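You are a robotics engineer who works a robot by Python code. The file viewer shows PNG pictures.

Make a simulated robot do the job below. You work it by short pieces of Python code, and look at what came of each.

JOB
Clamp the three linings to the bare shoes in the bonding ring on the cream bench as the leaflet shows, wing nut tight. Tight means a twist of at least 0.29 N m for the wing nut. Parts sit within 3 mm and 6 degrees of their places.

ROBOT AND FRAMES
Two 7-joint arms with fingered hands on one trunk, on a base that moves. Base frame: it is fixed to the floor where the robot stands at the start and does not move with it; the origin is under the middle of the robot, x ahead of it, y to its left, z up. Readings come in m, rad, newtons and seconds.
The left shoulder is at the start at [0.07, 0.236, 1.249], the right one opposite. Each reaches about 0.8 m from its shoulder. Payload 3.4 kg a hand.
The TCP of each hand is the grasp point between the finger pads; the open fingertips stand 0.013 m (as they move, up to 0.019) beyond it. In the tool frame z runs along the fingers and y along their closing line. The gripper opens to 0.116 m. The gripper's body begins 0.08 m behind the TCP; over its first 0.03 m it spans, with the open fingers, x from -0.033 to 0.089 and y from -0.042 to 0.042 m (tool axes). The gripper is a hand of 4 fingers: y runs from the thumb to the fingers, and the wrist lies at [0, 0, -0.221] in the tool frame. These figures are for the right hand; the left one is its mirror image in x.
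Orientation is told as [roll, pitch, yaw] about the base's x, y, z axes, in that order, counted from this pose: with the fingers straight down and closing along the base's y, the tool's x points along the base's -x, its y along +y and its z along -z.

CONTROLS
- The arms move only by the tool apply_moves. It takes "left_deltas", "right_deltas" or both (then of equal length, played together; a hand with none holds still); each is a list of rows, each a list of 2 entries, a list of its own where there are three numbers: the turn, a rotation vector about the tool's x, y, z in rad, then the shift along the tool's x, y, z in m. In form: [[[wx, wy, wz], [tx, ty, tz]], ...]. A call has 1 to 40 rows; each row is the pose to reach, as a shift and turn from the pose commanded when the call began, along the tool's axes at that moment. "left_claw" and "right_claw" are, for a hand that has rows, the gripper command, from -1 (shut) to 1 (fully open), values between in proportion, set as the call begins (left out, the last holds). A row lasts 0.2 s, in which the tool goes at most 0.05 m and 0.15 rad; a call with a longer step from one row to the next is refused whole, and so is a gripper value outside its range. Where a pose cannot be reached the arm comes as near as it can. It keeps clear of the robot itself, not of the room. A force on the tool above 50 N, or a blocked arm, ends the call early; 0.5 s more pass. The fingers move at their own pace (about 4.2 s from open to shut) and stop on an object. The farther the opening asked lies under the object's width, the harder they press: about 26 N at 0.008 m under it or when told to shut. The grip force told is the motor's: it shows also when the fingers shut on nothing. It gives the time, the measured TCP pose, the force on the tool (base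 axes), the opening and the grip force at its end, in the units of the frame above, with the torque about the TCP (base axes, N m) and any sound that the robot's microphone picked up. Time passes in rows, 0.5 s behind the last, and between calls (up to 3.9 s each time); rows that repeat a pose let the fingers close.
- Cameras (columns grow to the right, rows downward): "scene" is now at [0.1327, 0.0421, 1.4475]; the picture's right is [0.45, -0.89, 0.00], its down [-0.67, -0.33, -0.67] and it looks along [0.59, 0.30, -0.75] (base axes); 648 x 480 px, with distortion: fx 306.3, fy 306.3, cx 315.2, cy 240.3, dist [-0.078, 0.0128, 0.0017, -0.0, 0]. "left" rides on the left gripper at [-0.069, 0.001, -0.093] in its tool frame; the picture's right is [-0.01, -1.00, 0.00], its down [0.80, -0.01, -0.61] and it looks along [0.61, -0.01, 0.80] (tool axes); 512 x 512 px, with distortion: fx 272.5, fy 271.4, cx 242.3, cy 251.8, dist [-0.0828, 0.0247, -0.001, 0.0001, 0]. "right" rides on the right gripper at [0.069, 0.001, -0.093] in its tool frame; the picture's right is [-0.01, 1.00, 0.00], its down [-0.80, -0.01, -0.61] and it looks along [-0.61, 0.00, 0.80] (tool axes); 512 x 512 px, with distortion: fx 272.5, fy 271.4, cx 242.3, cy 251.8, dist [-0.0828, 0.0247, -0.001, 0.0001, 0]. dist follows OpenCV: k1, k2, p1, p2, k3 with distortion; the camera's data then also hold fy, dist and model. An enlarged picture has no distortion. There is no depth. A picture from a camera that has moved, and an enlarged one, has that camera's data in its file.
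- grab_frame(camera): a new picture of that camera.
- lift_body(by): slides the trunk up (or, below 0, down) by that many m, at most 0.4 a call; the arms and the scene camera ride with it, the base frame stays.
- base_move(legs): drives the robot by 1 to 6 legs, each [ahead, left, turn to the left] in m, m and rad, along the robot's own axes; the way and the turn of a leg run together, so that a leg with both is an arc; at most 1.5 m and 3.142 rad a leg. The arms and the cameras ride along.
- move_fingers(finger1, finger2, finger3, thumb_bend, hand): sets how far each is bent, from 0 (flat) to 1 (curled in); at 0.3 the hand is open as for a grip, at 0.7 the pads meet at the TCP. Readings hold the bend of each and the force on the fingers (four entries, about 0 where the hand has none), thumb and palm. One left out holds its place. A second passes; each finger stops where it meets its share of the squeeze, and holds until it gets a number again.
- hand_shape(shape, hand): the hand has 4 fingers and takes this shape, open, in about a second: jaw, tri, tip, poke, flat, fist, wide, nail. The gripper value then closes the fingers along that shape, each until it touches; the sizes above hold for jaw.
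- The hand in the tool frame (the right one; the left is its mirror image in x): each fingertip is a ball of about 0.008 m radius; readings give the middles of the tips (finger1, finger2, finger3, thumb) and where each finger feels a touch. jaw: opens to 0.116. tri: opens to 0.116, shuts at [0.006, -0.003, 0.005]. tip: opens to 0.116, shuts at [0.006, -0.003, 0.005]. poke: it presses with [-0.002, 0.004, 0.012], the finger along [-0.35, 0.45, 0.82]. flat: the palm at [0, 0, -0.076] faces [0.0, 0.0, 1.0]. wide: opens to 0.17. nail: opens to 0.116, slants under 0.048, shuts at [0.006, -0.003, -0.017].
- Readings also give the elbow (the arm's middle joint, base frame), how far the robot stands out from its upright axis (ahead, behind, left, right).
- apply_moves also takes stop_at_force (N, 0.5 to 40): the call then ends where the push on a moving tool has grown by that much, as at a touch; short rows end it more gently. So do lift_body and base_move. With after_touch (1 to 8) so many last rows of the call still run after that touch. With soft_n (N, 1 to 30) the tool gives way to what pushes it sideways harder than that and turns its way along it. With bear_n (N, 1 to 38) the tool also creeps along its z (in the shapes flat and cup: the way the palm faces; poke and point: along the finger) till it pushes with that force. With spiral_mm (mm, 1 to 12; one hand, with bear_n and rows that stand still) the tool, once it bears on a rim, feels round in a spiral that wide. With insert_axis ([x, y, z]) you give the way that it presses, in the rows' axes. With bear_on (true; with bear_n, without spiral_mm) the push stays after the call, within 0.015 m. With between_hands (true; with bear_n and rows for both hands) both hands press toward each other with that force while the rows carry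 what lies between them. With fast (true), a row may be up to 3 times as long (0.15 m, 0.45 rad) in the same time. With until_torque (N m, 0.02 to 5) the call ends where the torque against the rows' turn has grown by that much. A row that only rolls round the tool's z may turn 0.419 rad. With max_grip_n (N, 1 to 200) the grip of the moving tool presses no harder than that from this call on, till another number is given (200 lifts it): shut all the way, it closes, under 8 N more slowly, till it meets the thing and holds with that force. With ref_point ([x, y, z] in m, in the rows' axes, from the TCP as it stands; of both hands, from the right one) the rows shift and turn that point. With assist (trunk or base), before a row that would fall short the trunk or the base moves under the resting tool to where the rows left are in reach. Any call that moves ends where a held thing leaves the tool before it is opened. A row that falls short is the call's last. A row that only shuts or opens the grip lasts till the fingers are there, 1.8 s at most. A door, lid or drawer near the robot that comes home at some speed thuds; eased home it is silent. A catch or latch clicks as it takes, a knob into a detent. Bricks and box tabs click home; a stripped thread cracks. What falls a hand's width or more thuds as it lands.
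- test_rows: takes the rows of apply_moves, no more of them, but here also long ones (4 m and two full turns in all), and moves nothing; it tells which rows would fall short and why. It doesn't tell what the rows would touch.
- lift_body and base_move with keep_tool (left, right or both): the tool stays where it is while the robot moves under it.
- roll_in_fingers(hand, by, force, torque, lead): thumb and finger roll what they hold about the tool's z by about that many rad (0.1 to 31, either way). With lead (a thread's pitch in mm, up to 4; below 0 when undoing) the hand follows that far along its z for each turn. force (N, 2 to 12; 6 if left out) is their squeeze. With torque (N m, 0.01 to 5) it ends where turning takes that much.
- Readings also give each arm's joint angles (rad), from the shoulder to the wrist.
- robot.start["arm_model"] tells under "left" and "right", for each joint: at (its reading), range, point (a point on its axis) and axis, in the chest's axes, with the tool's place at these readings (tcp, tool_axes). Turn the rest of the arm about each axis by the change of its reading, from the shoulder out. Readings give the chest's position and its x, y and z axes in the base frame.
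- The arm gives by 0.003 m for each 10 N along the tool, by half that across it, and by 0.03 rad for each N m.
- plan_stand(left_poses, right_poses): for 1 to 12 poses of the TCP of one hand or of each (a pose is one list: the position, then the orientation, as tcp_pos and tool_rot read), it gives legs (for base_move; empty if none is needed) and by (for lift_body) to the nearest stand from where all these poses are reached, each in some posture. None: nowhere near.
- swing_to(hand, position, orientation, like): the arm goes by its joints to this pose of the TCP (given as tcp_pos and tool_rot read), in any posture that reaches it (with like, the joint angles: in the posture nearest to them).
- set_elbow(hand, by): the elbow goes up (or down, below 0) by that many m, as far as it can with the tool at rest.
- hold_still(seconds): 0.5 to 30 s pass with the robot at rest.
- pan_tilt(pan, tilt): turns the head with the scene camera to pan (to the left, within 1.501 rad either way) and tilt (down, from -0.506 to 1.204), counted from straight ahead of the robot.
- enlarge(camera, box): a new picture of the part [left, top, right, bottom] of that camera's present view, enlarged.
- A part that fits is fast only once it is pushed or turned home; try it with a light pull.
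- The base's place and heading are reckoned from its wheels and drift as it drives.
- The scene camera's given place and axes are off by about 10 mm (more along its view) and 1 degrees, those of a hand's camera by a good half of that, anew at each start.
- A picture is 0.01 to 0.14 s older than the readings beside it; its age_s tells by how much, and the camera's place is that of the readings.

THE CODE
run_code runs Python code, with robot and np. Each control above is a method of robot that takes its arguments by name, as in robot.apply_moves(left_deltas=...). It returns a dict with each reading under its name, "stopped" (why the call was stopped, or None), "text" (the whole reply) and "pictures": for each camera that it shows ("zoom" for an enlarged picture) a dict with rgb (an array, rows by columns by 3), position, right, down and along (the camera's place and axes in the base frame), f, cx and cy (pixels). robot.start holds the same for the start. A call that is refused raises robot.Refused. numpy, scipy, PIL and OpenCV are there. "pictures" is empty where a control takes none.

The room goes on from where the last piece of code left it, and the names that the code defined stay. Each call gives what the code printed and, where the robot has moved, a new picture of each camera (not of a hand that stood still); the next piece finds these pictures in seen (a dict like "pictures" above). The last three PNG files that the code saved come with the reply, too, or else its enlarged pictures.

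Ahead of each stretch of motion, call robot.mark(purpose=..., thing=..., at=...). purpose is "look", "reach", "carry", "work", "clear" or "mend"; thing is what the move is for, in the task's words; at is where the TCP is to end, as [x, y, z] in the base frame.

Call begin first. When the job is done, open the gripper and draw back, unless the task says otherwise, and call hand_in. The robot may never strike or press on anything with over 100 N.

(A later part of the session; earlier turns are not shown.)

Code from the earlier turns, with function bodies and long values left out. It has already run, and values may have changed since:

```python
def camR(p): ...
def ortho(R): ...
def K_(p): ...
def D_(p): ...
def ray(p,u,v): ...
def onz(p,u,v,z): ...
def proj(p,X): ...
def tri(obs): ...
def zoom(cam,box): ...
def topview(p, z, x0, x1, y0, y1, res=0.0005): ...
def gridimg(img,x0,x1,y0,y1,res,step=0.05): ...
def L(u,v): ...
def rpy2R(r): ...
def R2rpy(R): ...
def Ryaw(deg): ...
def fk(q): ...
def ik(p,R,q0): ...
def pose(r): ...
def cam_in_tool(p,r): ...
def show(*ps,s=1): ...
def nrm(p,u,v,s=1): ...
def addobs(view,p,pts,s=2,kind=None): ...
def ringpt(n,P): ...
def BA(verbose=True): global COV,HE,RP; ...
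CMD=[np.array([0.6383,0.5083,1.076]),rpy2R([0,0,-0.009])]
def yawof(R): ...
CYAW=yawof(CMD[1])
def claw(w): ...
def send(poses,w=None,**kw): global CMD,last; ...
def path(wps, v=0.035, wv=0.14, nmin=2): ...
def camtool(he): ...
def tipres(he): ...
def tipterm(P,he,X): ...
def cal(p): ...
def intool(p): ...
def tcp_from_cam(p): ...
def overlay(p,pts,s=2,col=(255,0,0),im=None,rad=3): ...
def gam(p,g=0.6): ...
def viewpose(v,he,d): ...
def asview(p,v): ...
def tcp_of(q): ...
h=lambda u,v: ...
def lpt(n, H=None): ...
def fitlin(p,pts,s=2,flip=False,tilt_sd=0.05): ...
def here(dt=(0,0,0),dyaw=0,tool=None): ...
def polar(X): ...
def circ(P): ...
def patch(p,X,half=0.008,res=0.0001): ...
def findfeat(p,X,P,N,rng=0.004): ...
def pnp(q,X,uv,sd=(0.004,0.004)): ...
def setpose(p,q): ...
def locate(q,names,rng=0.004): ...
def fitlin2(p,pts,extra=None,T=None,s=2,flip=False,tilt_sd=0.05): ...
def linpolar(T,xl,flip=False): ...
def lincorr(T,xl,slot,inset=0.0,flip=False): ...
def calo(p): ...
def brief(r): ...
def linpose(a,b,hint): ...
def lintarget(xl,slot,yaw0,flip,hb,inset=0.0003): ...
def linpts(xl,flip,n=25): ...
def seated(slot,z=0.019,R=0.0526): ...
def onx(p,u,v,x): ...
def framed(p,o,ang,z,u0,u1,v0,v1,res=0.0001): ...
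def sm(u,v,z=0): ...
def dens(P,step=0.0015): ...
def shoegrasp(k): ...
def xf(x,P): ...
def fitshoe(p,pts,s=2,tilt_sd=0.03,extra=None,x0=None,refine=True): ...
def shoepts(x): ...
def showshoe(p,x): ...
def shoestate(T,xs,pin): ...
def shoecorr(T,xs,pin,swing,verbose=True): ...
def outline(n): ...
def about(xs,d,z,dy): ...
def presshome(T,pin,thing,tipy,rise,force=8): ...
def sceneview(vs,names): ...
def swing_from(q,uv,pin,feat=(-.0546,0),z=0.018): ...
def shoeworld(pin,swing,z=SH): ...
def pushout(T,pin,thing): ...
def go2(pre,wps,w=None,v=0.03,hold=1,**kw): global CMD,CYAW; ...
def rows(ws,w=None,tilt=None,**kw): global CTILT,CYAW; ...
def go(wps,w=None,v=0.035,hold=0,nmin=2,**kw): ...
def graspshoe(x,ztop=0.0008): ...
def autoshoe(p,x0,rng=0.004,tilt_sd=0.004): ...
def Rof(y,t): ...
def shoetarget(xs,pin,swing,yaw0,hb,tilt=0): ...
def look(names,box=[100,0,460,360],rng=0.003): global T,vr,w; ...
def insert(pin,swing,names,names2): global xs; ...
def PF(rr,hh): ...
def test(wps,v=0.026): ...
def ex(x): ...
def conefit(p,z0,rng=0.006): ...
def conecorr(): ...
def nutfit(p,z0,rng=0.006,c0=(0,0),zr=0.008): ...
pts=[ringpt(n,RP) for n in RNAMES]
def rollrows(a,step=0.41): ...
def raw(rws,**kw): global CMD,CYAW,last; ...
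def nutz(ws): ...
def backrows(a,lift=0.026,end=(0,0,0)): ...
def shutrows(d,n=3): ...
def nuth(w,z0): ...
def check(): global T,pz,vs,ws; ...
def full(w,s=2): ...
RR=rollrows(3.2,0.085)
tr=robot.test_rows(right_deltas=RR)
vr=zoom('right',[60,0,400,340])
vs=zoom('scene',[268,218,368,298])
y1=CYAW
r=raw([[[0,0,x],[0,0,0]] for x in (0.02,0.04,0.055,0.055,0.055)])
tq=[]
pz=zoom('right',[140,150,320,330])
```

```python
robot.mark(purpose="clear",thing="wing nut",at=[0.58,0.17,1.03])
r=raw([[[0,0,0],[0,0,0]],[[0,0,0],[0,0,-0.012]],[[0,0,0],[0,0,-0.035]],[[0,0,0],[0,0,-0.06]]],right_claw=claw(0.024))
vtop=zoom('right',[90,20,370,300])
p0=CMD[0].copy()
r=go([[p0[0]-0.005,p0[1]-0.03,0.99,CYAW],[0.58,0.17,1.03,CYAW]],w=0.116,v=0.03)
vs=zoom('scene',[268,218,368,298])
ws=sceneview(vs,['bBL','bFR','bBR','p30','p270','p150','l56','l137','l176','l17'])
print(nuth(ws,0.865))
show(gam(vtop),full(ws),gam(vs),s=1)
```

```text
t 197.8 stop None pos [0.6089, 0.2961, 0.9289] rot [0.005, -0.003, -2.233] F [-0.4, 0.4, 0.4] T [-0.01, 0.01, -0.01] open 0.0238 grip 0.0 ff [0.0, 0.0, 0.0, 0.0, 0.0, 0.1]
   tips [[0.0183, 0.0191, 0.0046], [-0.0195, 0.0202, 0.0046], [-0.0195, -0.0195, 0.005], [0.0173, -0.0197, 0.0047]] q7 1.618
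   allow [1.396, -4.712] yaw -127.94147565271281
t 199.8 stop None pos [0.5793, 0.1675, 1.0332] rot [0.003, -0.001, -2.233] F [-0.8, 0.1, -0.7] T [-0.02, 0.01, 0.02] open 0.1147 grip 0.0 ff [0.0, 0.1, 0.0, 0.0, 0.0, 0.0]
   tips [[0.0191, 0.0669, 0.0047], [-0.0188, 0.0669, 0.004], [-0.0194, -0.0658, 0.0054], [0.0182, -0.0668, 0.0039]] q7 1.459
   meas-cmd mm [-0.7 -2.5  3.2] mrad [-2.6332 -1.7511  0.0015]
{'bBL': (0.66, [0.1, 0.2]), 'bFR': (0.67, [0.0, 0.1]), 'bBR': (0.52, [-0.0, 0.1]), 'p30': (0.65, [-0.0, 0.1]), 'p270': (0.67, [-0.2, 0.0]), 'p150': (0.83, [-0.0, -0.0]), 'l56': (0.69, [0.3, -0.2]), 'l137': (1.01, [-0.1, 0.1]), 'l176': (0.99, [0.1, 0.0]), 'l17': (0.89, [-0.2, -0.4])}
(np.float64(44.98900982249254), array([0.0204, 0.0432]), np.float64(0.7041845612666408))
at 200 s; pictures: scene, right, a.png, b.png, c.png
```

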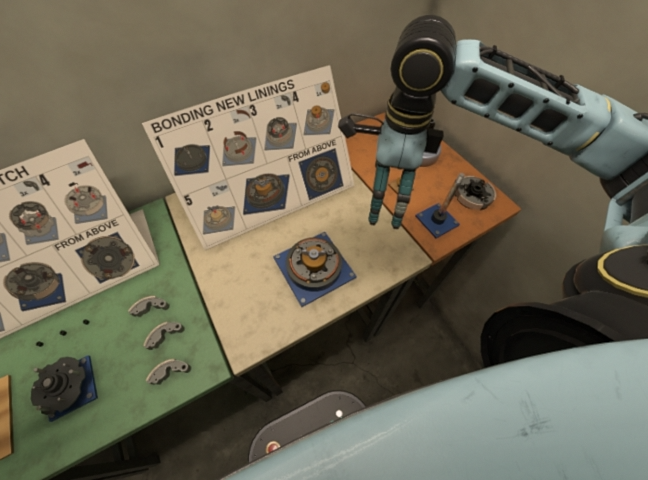

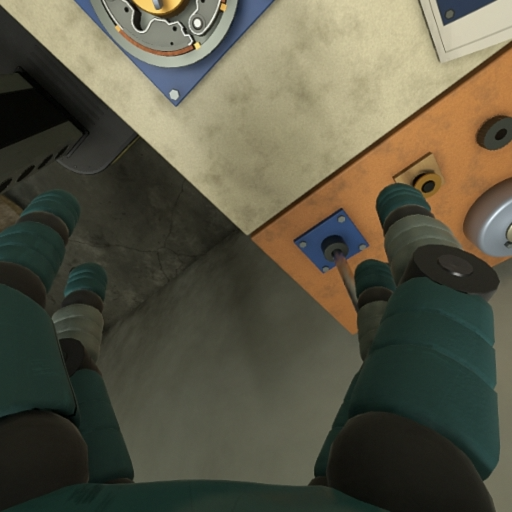

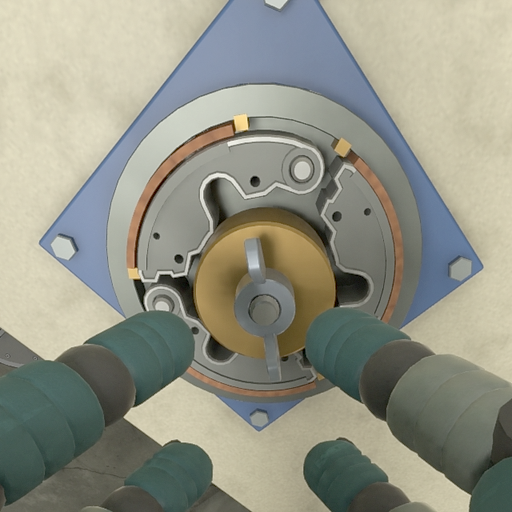

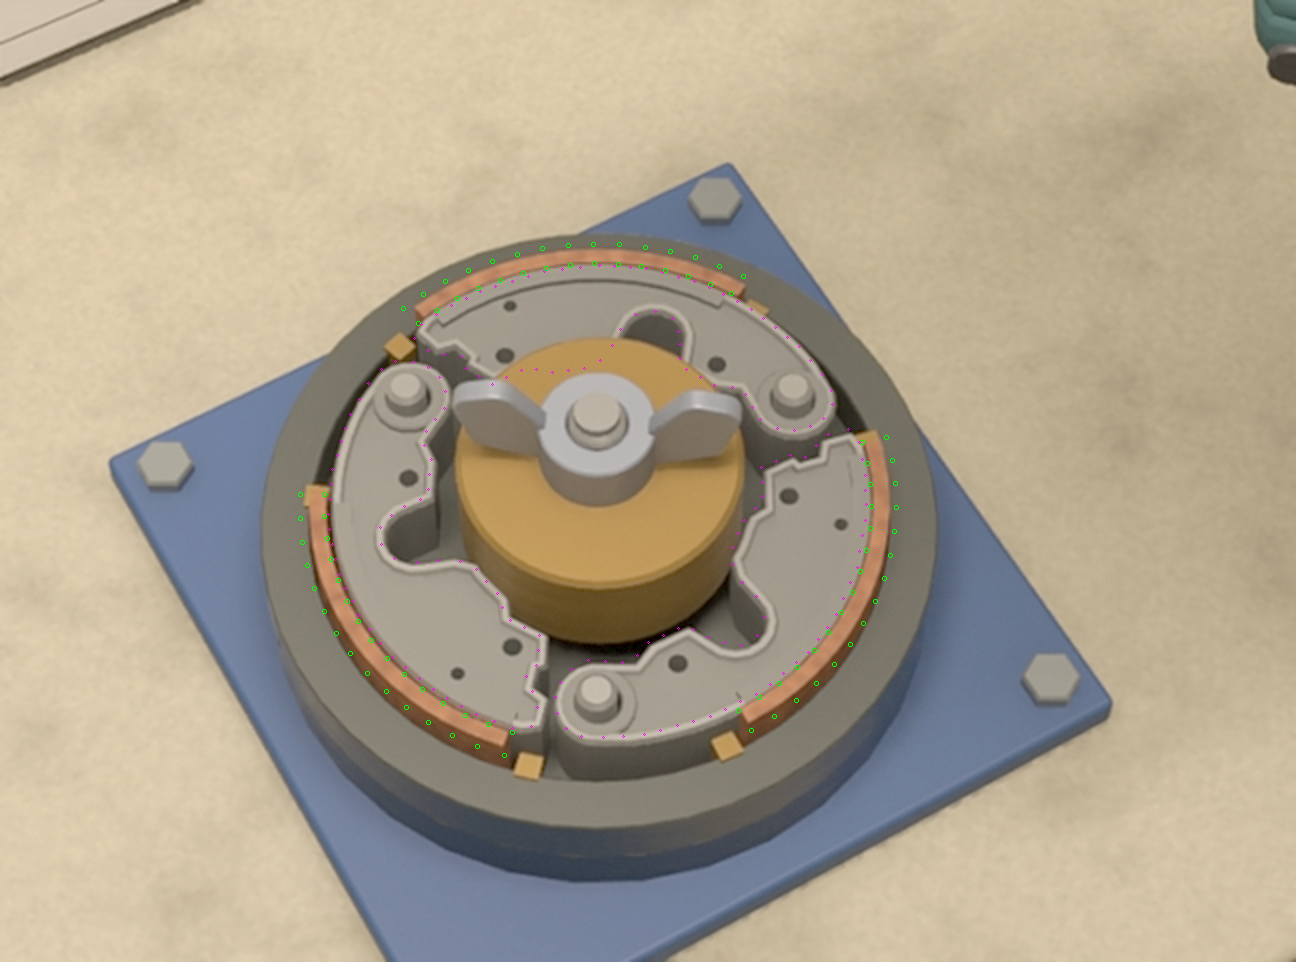

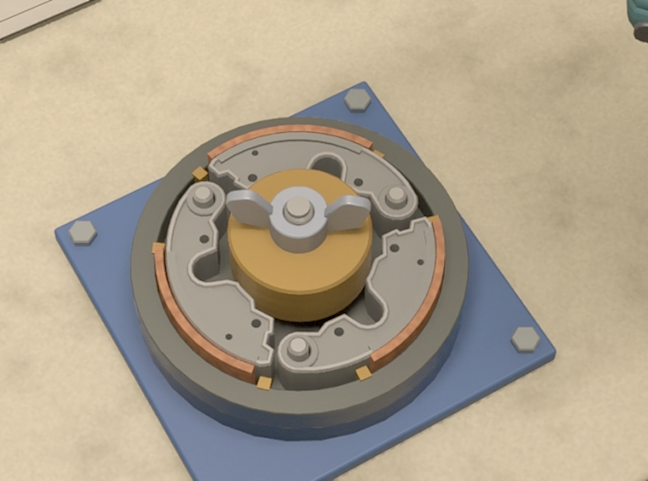

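```python
vl=zoom('scene',[235,135,355,225]); show(gam(vl),gam(vs),s=2)
```

```text
at 200 s; pictures: a.png, b.png
```

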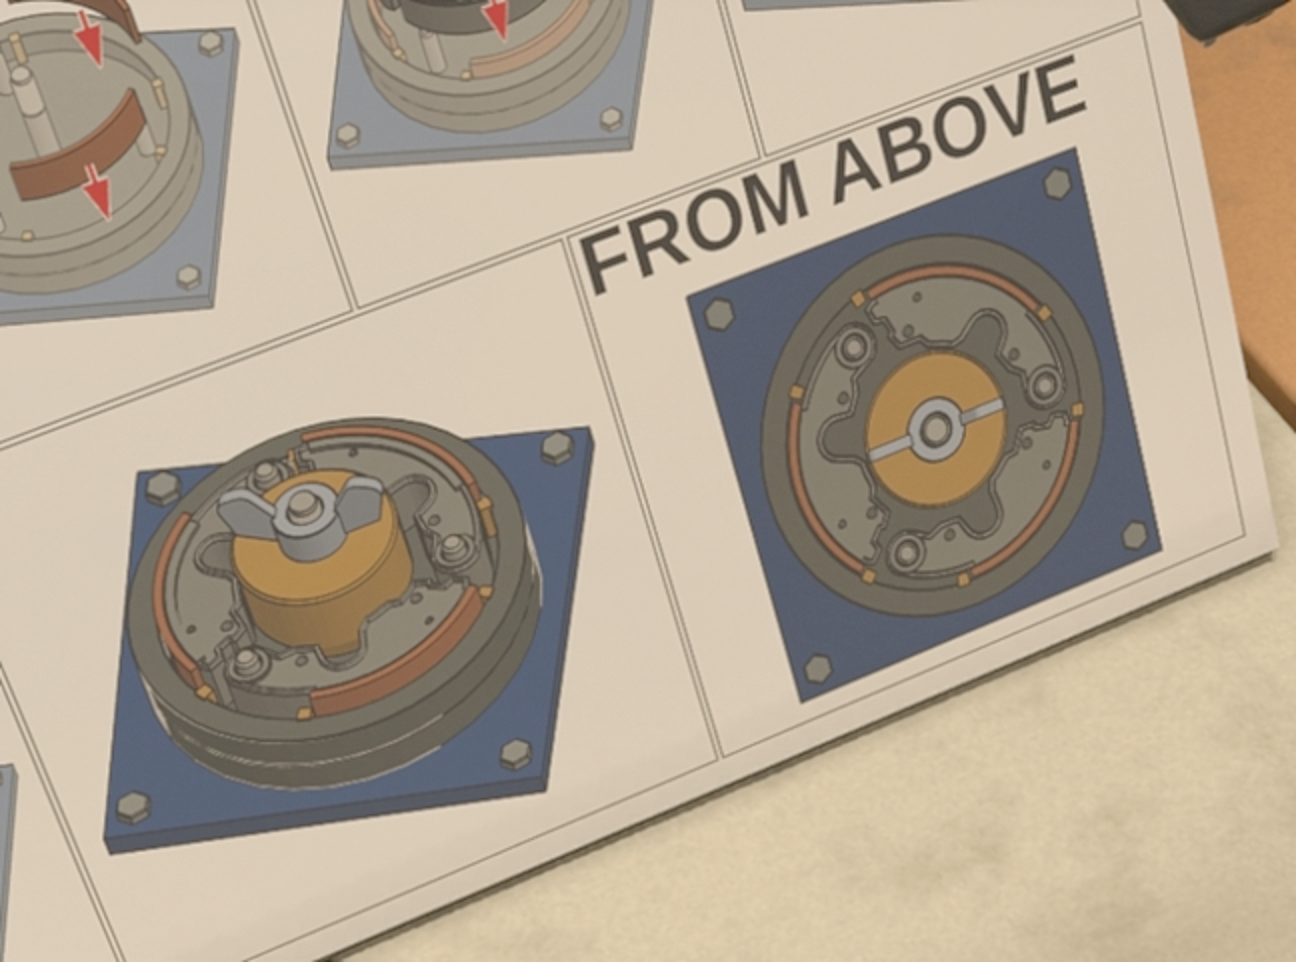

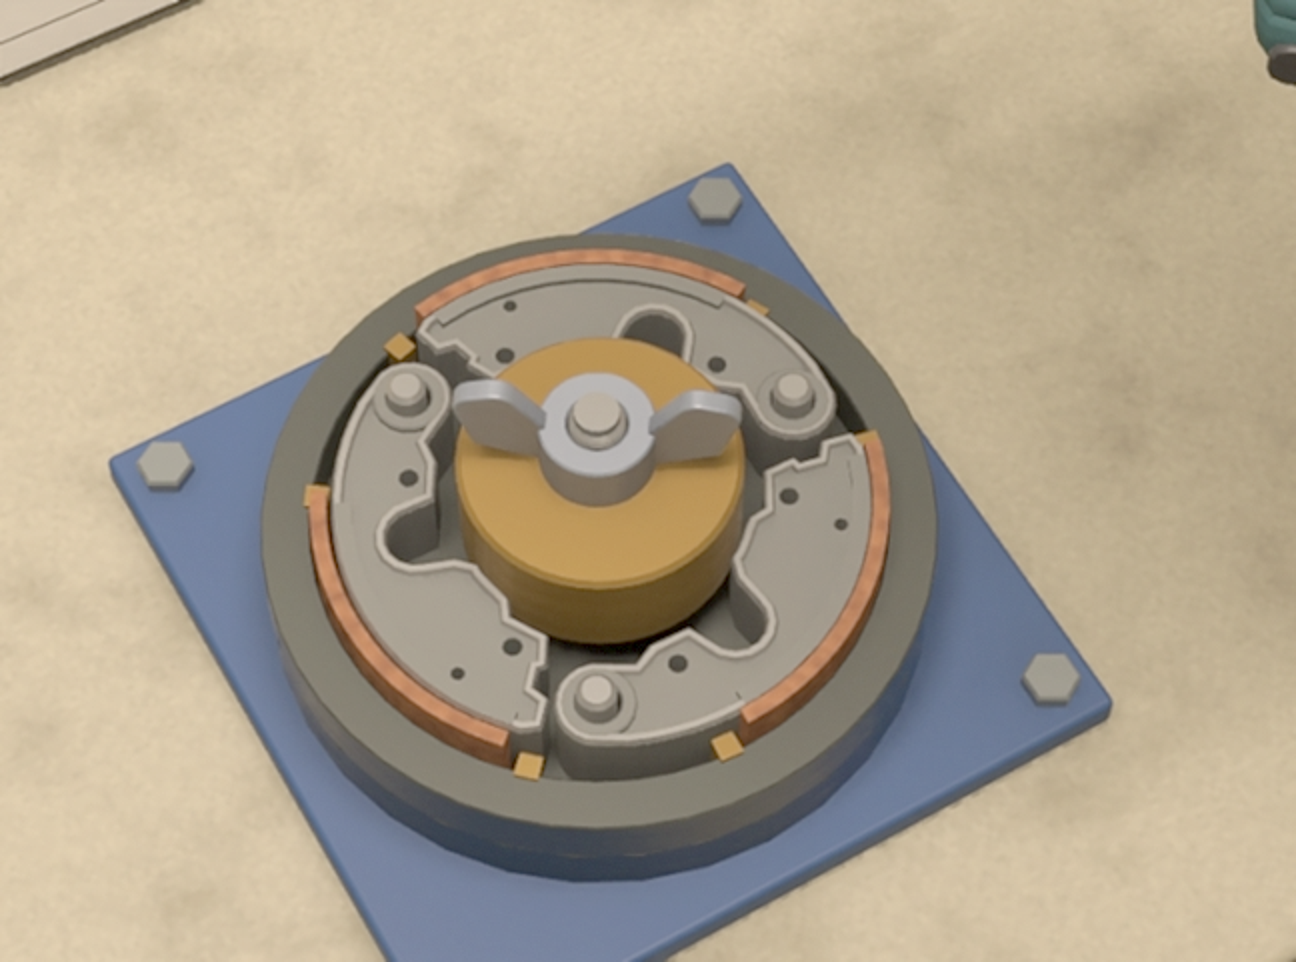

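Request:
hand_in()

```text
Handed in.
```

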